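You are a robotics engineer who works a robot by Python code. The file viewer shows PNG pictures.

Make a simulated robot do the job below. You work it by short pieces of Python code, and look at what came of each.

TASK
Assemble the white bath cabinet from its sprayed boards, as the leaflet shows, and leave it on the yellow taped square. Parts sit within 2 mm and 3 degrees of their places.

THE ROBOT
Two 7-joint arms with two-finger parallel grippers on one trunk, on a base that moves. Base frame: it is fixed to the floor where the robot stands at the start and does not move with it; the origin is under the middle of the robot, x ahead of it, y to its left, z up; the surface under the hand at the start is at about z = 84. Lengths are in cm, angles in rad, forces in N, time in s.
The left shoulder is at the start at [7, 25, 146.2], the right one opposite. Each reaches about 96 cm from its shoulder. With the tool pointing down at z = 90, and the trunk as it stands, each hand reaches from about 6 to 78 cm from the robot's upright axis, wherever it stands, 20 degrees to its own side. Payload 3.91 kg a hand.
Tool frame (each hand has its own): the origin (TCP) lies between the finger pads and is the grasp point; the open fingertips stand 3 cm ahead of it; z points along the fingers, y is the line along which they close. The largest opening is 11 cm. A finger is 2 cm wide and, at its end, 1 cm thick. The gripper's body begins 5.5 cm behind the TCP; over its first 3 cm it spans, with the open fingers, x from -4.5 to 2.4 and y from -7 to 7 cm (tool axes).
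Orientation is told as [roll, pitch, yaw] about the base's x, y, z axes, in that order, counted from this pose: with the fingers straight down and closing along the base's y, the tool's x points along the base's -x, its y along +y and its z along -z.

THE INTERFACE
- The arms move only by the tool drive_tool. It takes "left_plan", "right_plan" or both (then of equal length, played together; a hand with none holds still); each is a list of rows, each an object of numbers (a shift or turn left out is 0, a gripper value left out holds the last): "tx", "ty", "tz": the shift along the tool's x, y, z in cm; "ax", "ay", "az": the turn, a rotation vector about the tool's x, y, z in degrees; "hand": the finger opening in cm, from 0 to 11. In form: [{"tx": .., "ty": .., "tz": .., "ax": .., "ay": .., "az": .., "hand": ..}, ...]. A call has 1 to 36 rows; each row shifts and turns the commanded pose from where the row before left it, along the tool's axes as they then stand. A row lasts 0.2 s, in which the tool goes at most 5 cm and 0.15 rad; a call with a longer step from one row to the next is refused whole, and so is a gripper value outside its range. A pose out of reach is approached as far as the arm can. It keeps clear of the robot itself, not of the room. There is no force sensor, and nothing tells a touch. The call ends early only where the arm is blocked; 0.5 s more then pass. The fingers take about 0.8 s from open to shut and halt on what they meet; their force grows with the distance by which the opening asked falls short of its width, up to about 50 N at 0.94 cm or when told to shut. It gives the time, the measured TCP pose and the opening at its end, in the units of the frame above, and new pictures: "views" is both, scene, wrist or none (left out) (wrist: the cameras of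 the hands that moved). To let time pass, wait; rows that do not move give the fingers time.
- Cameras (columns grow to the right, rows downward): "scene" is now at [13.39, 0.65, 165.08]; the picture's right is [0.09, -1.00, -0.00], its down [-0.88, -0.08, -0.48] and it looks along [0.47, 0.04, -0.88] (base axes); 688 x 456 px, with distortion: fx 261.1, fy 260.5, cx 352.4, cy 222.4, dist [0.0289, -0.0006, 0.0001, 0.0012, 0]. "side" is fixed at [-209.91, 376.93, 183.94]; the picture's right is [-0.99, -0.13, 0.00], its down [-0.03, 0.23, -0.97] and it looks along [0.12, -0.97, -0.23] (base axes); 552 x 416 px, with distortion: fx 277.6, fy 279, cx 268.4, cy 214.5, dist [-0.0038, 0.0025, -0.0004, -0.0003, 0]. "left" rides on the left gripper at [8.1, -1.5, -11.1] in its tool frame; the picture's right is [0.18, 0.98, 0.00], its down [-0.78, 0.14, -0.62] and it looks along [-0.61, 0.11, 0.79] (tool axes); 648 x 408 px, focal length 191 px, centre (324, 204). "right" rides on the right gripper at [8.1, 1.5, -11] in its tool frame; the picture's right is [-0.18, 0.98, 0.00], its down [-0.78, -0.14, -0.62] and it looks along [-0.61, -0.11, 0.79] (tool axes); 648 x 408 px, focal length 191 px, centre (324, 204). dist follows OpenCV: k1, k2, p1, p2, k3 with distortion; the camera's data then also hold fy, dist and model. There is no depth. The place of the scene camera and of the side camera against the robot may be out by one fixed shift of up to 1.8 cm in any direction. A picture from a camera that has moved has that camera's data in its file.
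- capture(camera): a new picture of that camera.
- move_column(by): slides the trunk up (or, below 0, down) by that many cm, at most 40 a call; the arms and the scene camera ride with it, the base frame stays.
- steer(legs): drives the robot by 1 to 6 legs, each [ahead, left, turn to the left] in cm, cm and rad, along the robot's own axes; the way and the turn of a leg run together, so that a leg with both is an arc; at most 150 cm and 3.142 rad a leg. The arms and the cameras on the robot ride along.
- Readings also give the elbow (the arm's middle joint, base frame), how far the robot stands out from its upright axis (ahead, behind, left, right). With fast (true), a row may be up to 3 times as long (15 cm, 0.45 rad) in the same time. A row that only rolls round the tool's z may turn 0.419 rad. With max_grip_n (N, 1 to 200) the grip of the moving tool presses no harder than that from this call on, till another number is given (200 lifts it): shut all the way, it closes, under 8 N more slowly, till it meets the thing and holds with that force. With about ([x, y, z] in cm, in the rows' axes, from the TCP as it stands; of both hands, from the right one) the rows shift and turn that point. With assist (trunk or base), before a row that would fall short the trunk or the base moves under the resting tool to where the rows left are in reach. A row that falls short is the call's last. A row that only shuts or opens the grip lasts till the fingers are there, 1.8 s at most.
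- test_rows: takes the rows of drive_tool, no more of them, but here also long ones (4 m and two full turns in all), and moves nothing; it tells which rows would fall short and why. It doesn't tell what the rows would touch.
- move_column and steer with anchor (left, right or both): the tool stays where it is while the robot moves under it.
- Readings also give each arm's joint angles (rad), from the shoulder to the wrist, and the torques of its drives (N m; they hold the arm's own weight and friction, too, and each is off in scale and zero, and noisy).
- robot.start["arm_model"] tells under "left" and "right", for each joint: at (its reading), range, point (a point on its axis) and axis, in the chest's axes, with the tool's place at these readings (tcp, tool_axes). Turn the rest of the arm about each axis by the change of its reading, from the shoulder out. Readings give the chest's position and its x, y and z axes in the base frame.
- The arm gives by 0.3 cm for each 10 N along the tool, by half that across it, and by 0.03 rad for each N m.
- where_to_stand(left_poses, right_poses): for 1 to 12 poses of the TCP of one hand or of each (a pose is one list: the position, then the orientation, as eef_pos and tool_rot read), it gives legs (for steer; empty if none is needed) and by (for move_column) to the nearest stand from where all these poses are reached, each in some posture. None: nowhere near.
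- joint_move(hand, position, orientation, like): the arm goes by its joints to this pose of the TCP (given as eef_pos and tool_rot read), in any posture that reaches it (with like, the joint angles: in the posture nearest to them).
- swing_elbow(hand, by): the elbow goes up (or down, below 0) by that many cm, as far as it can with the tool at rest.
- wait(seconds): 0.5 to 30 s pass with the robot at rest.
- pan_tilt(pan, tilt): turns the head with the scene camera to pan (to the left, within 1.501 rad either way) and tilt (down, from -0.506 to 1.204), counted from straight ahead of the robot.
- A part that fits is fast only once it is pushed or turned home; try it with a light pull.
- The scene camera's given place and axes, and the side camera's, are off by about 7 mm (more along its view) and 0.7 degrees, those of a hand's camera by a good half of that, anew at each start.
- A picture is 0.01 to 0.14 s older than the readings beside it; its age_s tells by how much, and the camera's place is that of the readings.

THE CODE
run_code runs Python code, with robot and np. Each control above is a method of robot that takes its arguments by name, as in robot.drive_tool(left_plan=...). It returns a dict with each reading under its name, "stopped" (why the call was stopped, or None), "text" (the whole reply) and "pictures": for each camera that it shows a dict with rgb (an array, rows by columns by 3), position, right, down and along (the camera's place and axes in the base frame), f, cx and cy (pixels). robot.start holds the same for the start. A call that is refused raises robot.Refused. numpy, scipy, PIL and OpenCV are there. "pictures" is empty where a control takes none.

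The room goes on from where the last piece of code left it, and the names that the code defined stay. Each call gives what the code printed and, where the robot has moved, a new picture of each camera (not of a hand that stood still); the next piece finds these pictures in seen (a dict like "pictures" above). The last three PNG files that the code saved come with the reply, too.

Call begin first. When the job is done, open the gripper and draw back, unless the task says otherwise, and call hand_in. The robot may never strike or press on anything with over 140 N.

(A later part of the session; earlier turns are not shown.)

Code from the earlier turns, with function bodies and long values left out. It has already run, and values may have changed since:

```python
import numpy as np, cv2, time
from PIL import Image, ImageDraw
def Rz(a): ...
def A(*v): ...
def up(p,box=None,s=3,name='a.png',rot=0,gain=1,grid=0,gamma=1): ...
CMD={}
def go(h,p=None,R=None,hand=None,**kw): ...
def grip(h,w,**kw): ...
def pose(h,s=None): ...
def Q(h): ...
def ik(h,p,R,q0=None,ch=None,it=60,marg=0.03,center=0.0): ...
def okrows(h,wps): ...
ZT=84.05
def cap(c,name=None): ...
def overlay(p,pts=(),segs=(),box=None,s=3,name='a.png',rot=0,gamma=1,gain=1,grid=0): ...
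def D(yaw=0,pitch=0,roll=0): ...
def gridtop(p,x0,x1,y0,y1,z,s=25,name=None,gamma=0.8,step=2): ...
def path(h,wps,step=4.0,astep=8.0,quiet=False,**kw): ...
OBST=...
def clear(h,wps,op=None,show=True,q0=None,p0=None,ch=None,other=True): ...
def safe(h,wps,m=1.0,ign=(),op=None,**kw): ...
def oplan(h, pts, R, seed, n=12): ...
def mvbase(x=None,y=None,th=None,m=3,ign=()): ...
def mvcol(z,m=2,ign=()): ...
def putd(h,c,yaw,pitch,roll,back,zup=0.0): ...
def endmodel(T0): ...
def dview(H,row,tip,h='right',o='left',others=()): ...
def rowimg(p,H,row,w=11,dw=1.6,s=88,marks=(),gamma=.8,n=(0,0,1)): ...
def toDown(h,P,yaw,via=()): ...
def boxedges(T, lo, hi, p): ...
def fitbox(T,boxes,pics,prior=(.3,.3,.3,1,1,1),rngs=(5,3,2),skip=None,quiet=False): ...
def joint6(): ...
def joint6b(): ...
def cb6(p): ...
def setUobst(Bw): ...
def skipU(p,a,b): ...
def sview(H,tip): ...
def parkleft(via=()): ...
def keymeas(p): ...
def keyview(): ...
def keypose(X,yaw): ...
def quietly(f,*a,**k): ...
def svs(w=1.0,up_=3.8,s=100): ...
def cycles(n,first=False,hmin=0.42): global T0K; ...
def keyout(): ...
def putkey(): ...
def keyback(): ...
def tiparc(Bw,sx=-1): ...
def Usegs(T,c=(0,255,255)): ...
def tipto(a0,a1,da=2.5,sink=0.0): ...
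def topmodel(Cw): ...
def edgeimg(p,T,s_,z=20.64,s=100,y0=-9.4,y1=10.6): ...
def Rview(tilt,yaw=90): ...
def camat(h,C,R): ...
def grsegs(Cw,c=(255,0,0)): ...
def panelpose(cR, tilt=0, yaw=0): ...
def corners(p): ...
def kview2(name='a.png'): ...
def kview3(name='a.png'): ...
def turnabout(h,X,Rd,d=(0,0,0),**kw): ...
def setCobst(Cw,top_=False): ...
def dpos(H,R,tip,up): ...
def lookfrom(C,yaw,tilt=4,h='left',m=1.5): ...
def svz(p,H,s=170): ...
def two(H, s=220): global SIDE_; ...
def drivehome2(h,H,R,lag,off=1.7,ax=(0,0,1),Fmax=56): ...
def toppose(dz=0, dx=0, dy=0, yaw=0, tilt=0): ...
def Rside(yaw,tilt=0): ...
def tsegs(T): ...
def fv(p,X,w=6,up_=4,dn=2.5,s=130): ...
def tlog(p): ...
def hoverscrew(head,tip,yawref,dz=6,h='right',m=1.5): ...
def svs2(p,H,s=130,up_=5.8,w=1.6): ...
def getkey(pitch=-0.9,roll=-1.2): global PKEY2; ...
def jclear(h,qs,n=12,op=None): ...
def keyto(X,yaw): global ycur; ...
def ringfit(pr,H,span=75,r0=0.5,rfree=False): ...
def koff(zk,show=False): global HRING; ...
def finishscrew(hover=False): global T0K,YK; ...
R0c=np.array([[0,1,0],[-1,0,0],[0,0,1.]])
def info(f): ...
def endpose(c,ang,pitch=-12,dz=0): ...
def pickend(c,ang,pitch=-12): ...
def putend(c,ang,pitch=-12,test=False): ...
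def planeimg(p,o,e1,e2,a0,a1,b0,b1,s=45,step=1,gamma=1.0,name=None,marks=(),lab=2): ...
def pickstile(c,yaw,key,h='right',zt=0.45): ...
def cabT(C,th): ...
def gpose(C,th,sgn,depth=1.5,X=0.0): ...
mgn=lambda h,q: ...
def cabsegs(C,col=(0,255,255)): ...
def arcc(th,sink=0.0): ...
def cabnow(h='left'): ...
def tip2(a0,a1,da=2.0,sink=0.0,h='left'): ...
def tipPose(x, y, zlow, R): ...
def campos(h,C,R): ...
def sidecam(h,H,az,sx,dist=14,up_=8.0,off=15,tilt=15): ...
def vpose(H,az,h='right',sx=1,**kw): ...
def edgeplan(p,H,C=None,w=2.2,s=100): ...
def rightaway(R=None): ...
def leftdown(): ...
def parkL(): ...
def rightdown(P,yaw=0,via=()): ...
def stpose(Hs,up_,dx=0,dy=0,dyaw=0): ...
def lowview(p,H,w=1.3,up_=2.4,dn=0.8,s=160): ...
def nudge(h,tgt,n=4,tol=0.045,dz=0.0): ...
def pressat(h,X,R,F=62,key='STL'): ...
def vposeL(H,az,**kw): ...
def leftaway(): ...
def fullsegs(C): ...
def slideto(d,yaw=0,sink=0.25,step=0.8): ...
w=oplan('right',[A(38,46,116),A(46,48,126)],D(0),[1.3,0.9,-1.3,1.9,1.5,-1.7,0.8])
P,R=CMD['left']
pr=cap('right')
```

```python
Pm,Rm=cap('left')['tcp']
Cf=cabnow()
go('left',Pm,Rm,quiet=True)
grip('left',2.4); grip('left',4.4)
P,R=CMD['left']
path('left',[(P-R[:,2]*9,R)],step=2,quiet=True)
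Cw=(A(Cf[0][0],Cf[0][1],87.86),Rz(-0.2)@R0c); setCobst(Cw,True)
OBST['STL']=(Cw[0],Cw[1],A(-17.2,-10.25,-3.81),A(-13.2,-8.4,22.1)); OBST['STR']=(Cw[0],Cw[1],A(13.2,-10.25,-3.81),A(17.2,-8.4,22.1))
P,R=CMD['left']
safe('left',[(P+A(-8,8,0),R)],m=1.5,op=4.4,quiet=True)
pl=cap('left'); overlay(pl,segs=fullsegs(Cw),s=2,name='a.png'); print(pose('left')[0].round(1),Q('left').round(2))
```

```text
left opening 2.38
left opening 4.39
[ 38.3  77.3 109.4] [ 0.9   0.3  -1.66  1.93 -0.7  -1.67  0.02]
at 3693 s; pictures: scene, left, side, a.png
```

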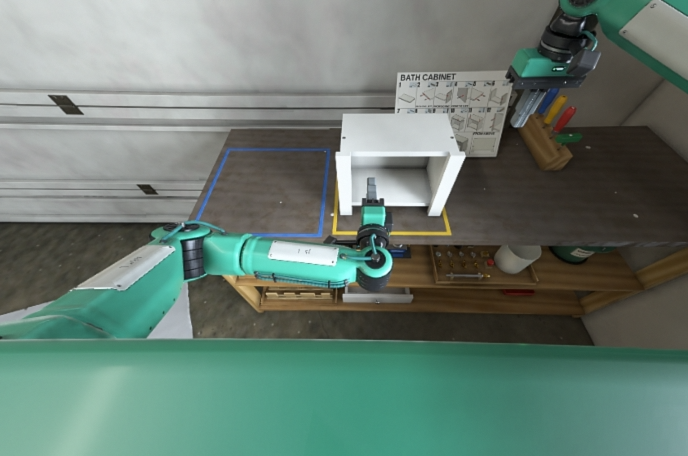

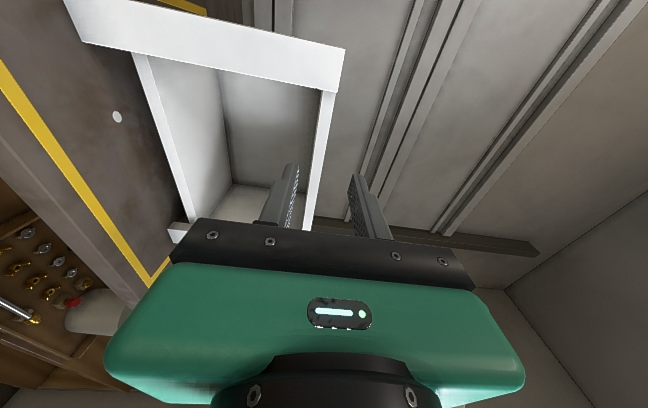

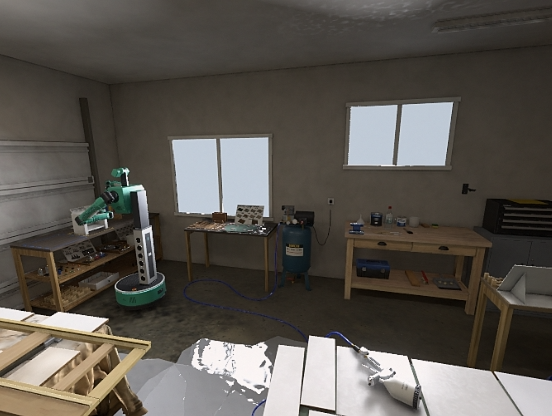

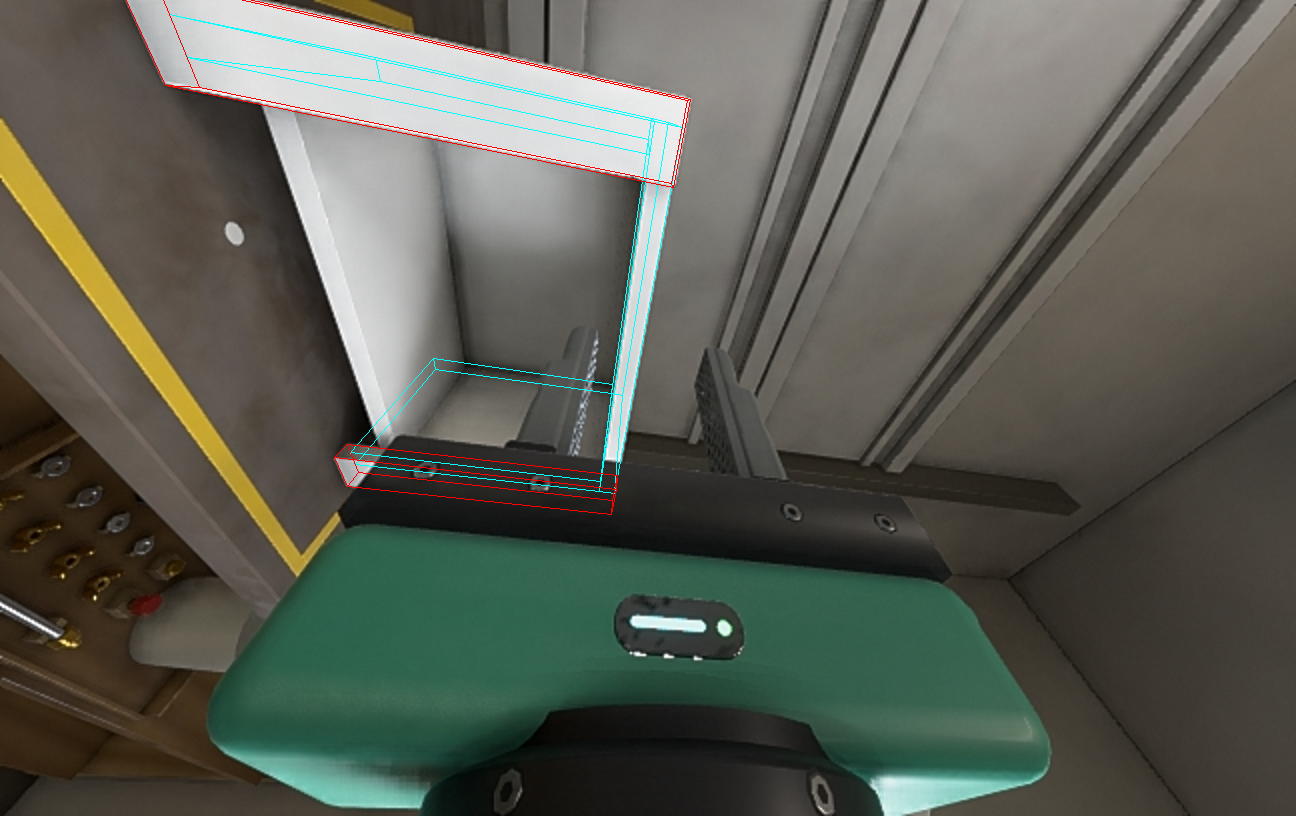

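```python
P,R=CMD['left']
safe('left',[(A(40,100,114),R),(A(46,112,116),R)],m=1.5,op=4.4,quiet=True)
w=oplan('left',[A(48,112,120),A(44,110,122)],D(0),[1.45,0.67,-1.31,2.02,1.56,-1.78,1.34])
print(okrows('left',w)); clear('left',w,op=4.4)
safe('left',w,m=2,op=4.4,quiet=True)
safe('right',[(A(42,40,126),D(0))],m=2,op=0,quiet=True)
mvbase(8,84,0,m=2); mvcol(131)
print(pose('left')[0].round(1),pose('right')[0].round(1))
RLc=Cw[0]+Cw[1]@A(-16,9.6,-3.81)
V=sidecam('left',RLc+A(0,-4,10),-118,1,dist=27,up_=2,off=8,tilt=10)
print(V[0].round(1))
for seed in ([1.2,0.3,-1.2,0.9,1.9,-1.5,-2.5],[1.2,0.3,-1.2,0.9,1.9,-1.5,2.5],[0.9,0.3,-0.5,0.9,-1.2,1.5,0.3]):
    q,e=ik('left',V[0],V[1],q0=np.array(seed),it=100,center=0.1); print(q.round(2),round(e,2))
V=sidecam('left',RLc+A(0,-4,10),-112,-1,dist=25,up_=2,off=-2,tilt=10); print(V[0].round(1))
q,e=ik('left',V[0],V[1],q0=np.array([1.2,0.3,-1.2,0.9,1.9,-1.5,0]),it=100,center=0.1); print(q.round(2),round(e,2))
```

```text
(True, 'every row is in reach')
clear {} ikerr 0.00 marg 0.06 q [ 1.24  0.82 -0.97  1.7   1.38 -1.94  0.78]
baseW [ 8.18 84.06 -0.21]
chest z 130.64
[ 68.4 114.3 116.9] [ 66.5  44.5 121. ]
[73.1 97.3 95.6]
[ 0.56  0.3  -0.38  1.01  1.9  -1.74 -2.97] 15.65
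[ 0.9   0.43 -1.    0.84  2.35 -1.57  2.91] 0.0
[ 0.93  0.44 -1.08  0.84 -0.72  1.55 -0.25] 0.0
[85.2 91.6 92.6]
[ 1.13  0.03 -0.76  0.06  2.03 -1.78 -0.45] 7.11
at 3706 s; pictures: scene, right, left, side
```

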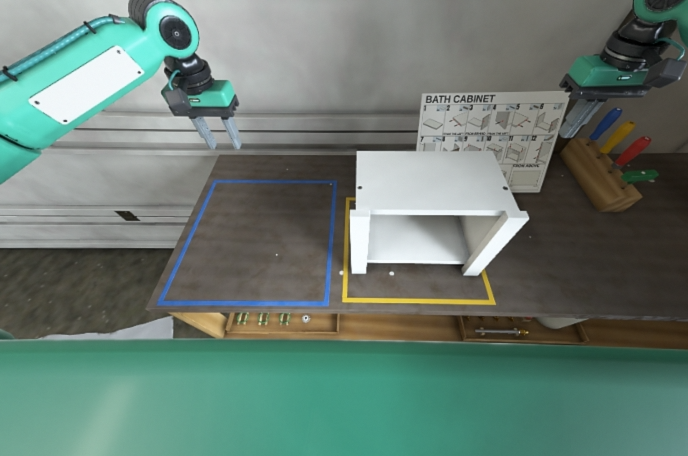

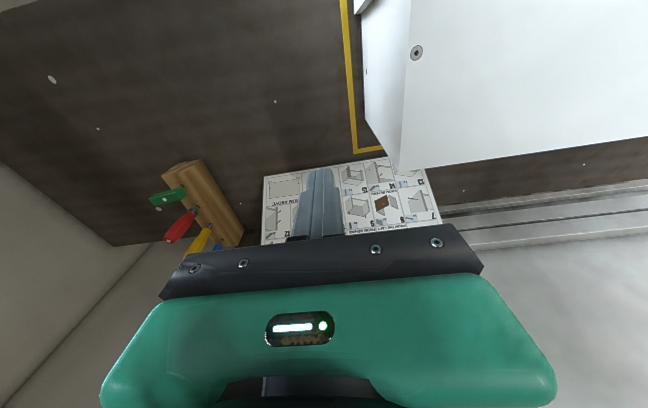

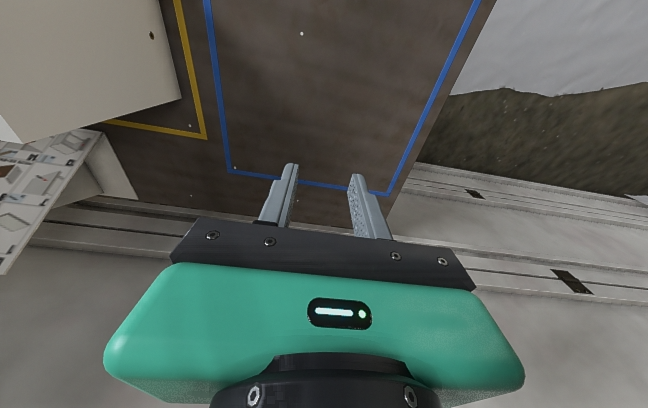

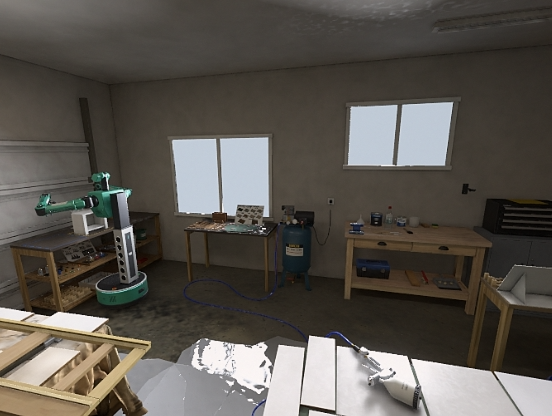

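```python
w=[(A(72,108,112),D(-60)),(A(76,104,106),D(-120)),(A(80,99,98),D(-172))]
print(okrows('left',w)); clear('left',w,op=4.4)
safe('left',w,m=2.5,op=4.4,quiet=True)
pl=cap('left')
a=planeimg(pl,Cw[0]+Cw[1]@A(0,9.3,0),-Cw[1][:,0],-Cw[1][:,2],-18,18,-24,6,s=30,step=2)
Image.fromarray(a).save('a.png')
```

```text
(True, 'every row is in reach')
clear {} ikerr 0.00 marg 0.19 q [ 1.31  0.39 -1.47  1.14  1.35 -1.47 -2.25]
at 3712 s; pictures: scene, left, side, a.png
```

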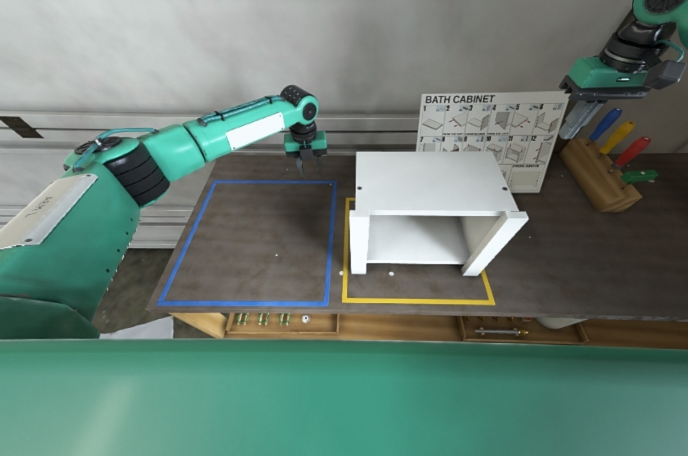

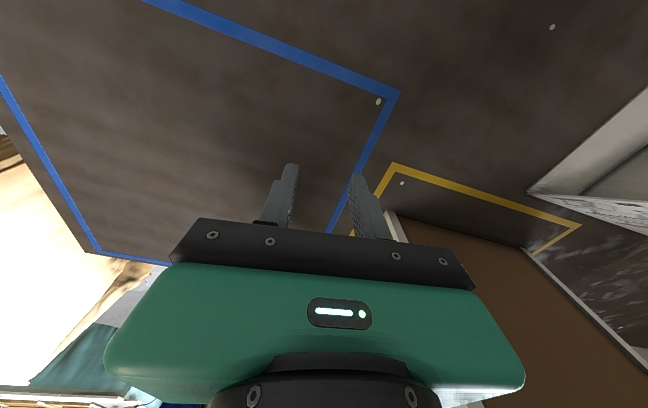

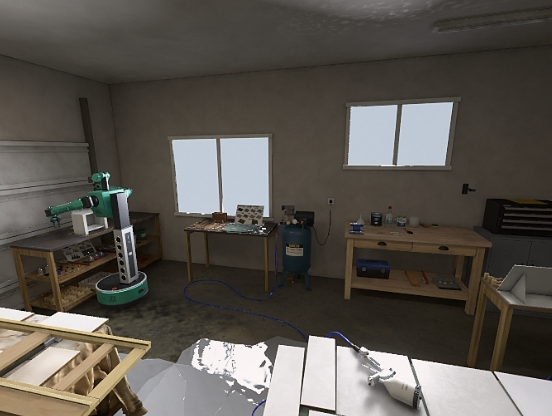

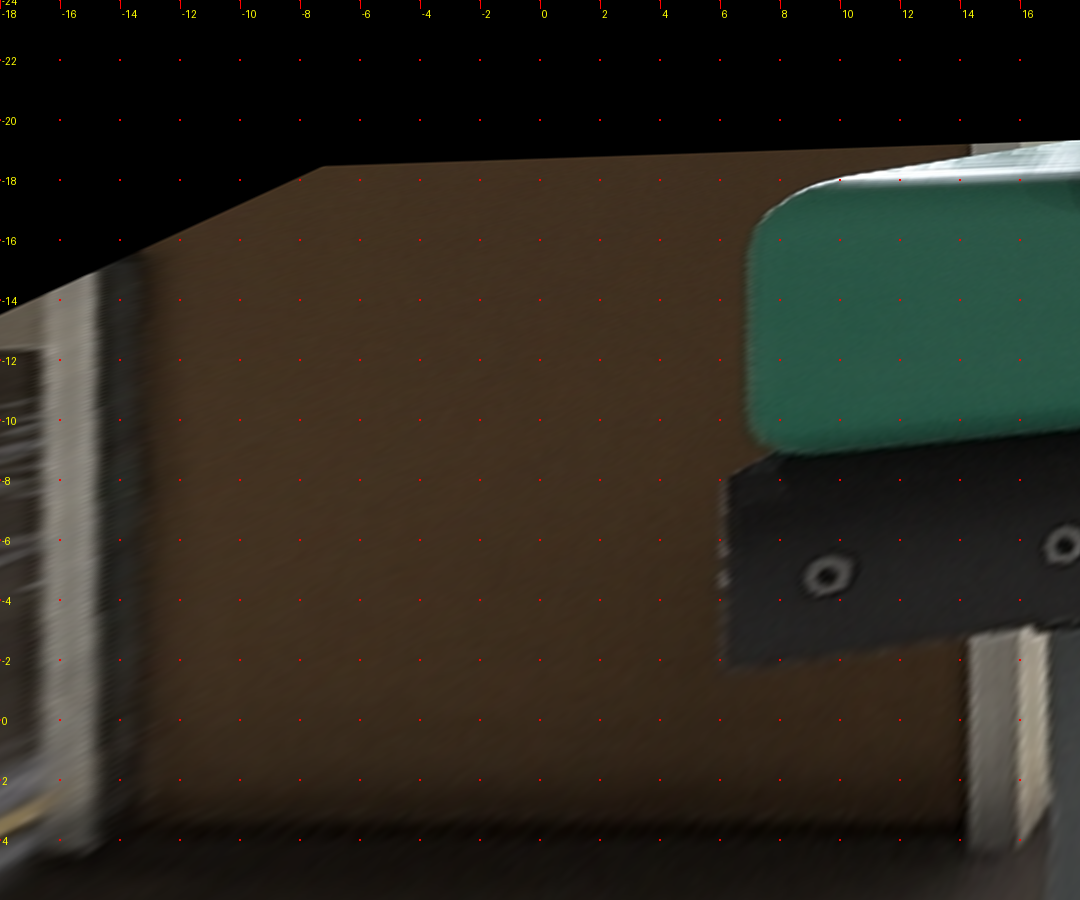

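```python
safe('left',[(A(80,99,112),D(-168))],m=2.5,op=4.4,quiet=True)
pl=cap('left')
a=planeimg(pl,Cw[0]+Cw[1]@A(0,9.6,0),-Cw[1][:,0],-Cw[1][:,2],-18,18,-24,6,s=30,step=2,gamma=0.6)
Image.fromarray(a).save('a.png')
safe('left',[(A(74,104,114),D(-110)),(A(64,100,120),D(-50)),(A(58,92,122),D(0))],m=2.5,op=4.4,quiet=True)
pl=cap('left'); gridtop(pl,42,82,80,96,ZT,s=25,name='b.png')
safe('left',[(A(58,72,124),D(0))],m=2.5,op=4.4,quiet=True)
pl=cap('left')
planeimg(pl,Cw[0]+Cw[1]@A(0,0,22.09),Cw[1][:,0],-Cw[1][:,1],-19,19,-11,12,s=33,name='c.png',marks=[(sx*x_,z_) for sx in (-1,1) for x_,z_ in ((13.2,10.25),(17.2,10.25),(16,-9.6))]);
```

```text
at 3721 s; pictures: scene, left, side, a.png, b.png, c.png
```

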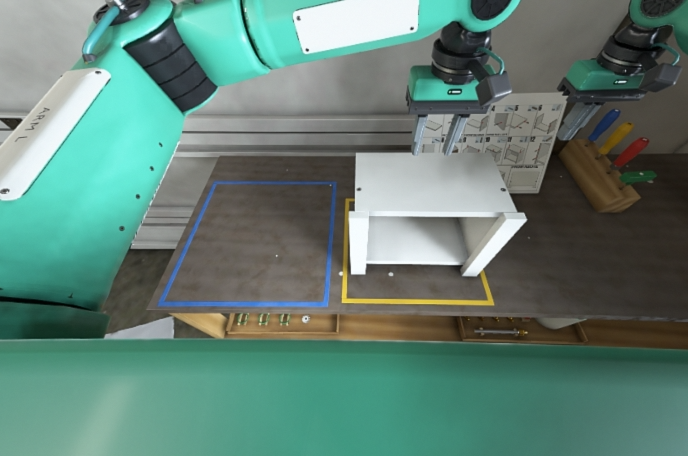

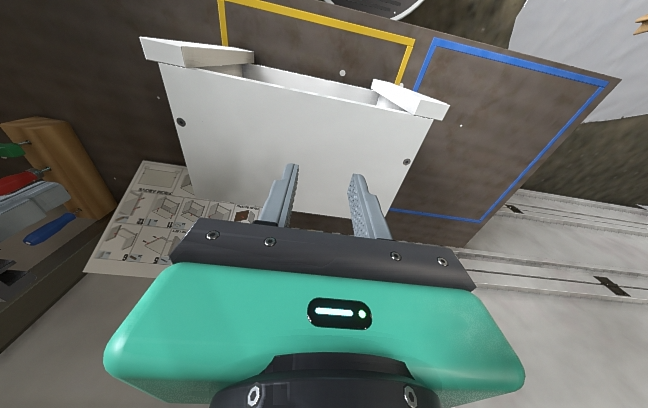

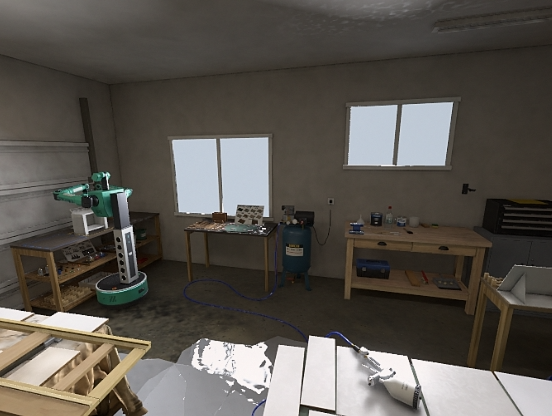

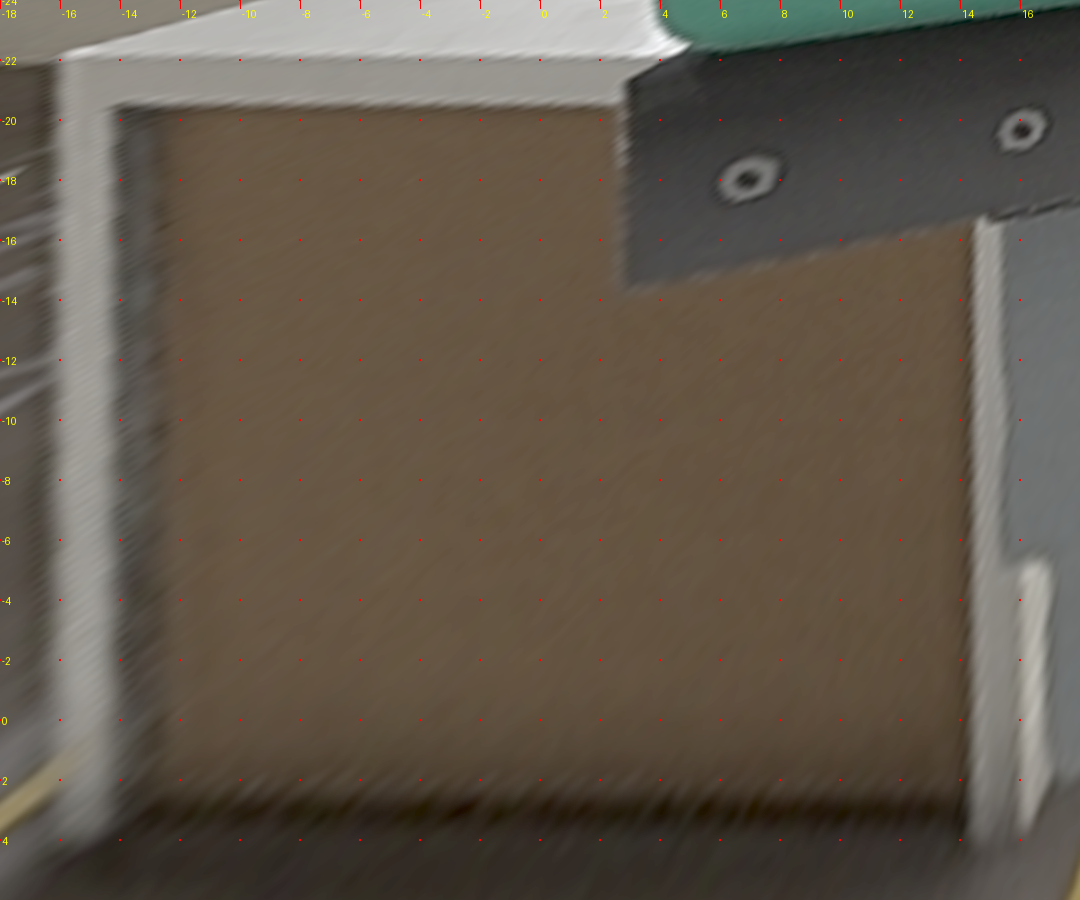

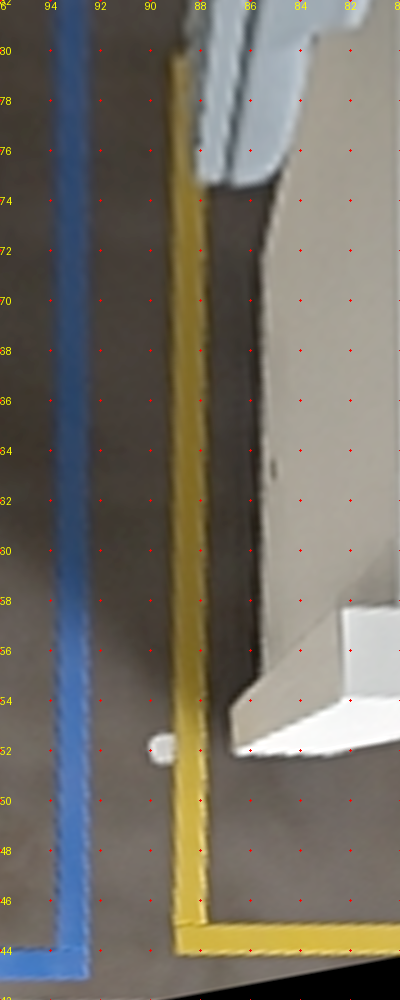

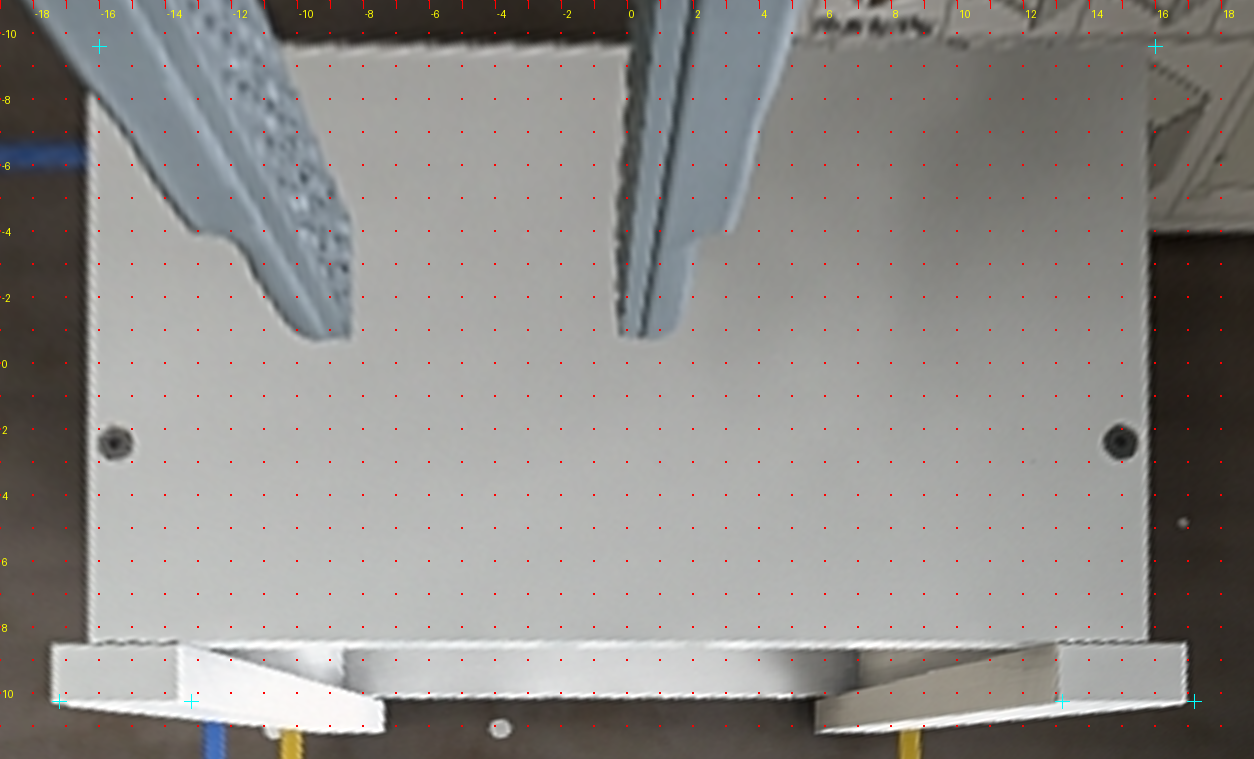

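```python
safe('left',[(A(58,100,126),D(0,-10))],m=2.5,op=4.4,quiet=True)
mvcol(138)
mvbase(-16,66,0,m=2.5)
grip('left',9.0); grip('right',9.0)
robot.wait(seconds=2)
ps=cap('scene'); up(ps,box=(170,50,688,260),s=2.5,name='a.png')
print(pose('left')[0].round(1), pose('right')[0].round(1))
```

```text
chest z 137.46
baseW [-15.58  65.93   0.08]
left opening 9.01
right opening 8.96
[ 34.5  82.5 133.1] [ 42.8  26.6 127.8]
at 3731 s; pictures: scene, right, left, side, a.png
```

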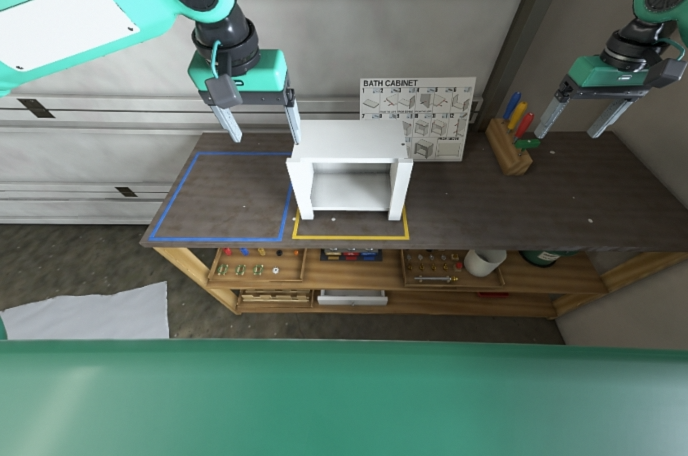

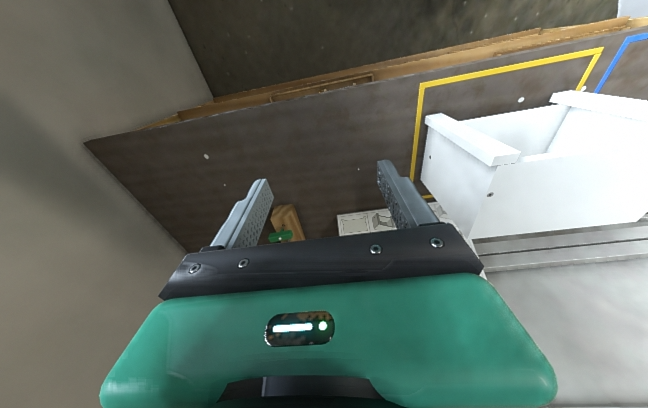

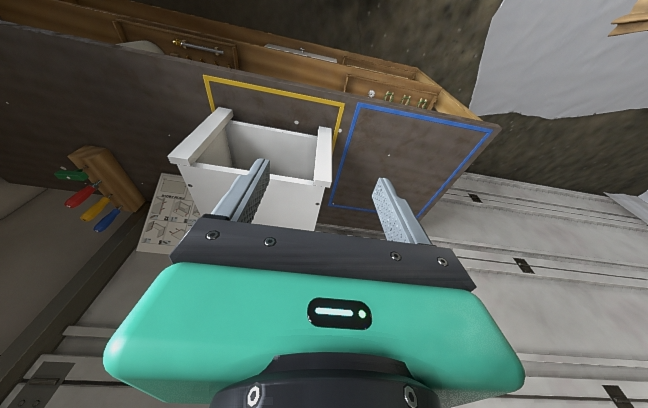

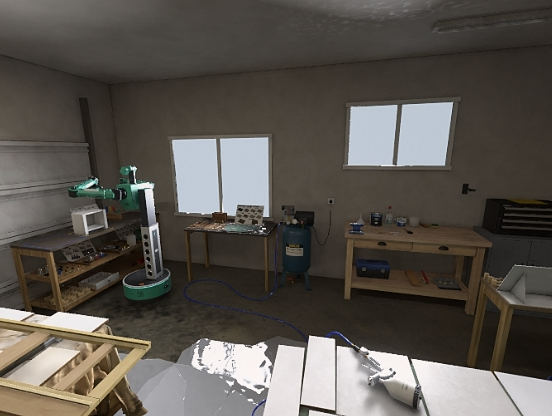

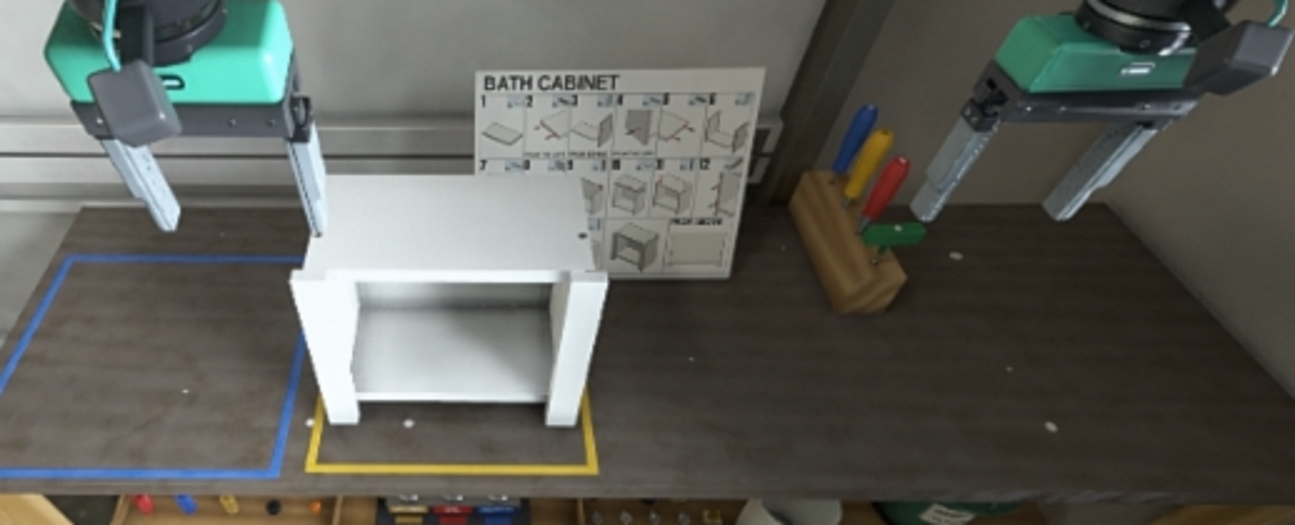

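Request:
hand_in()

```text
Handed in.
```

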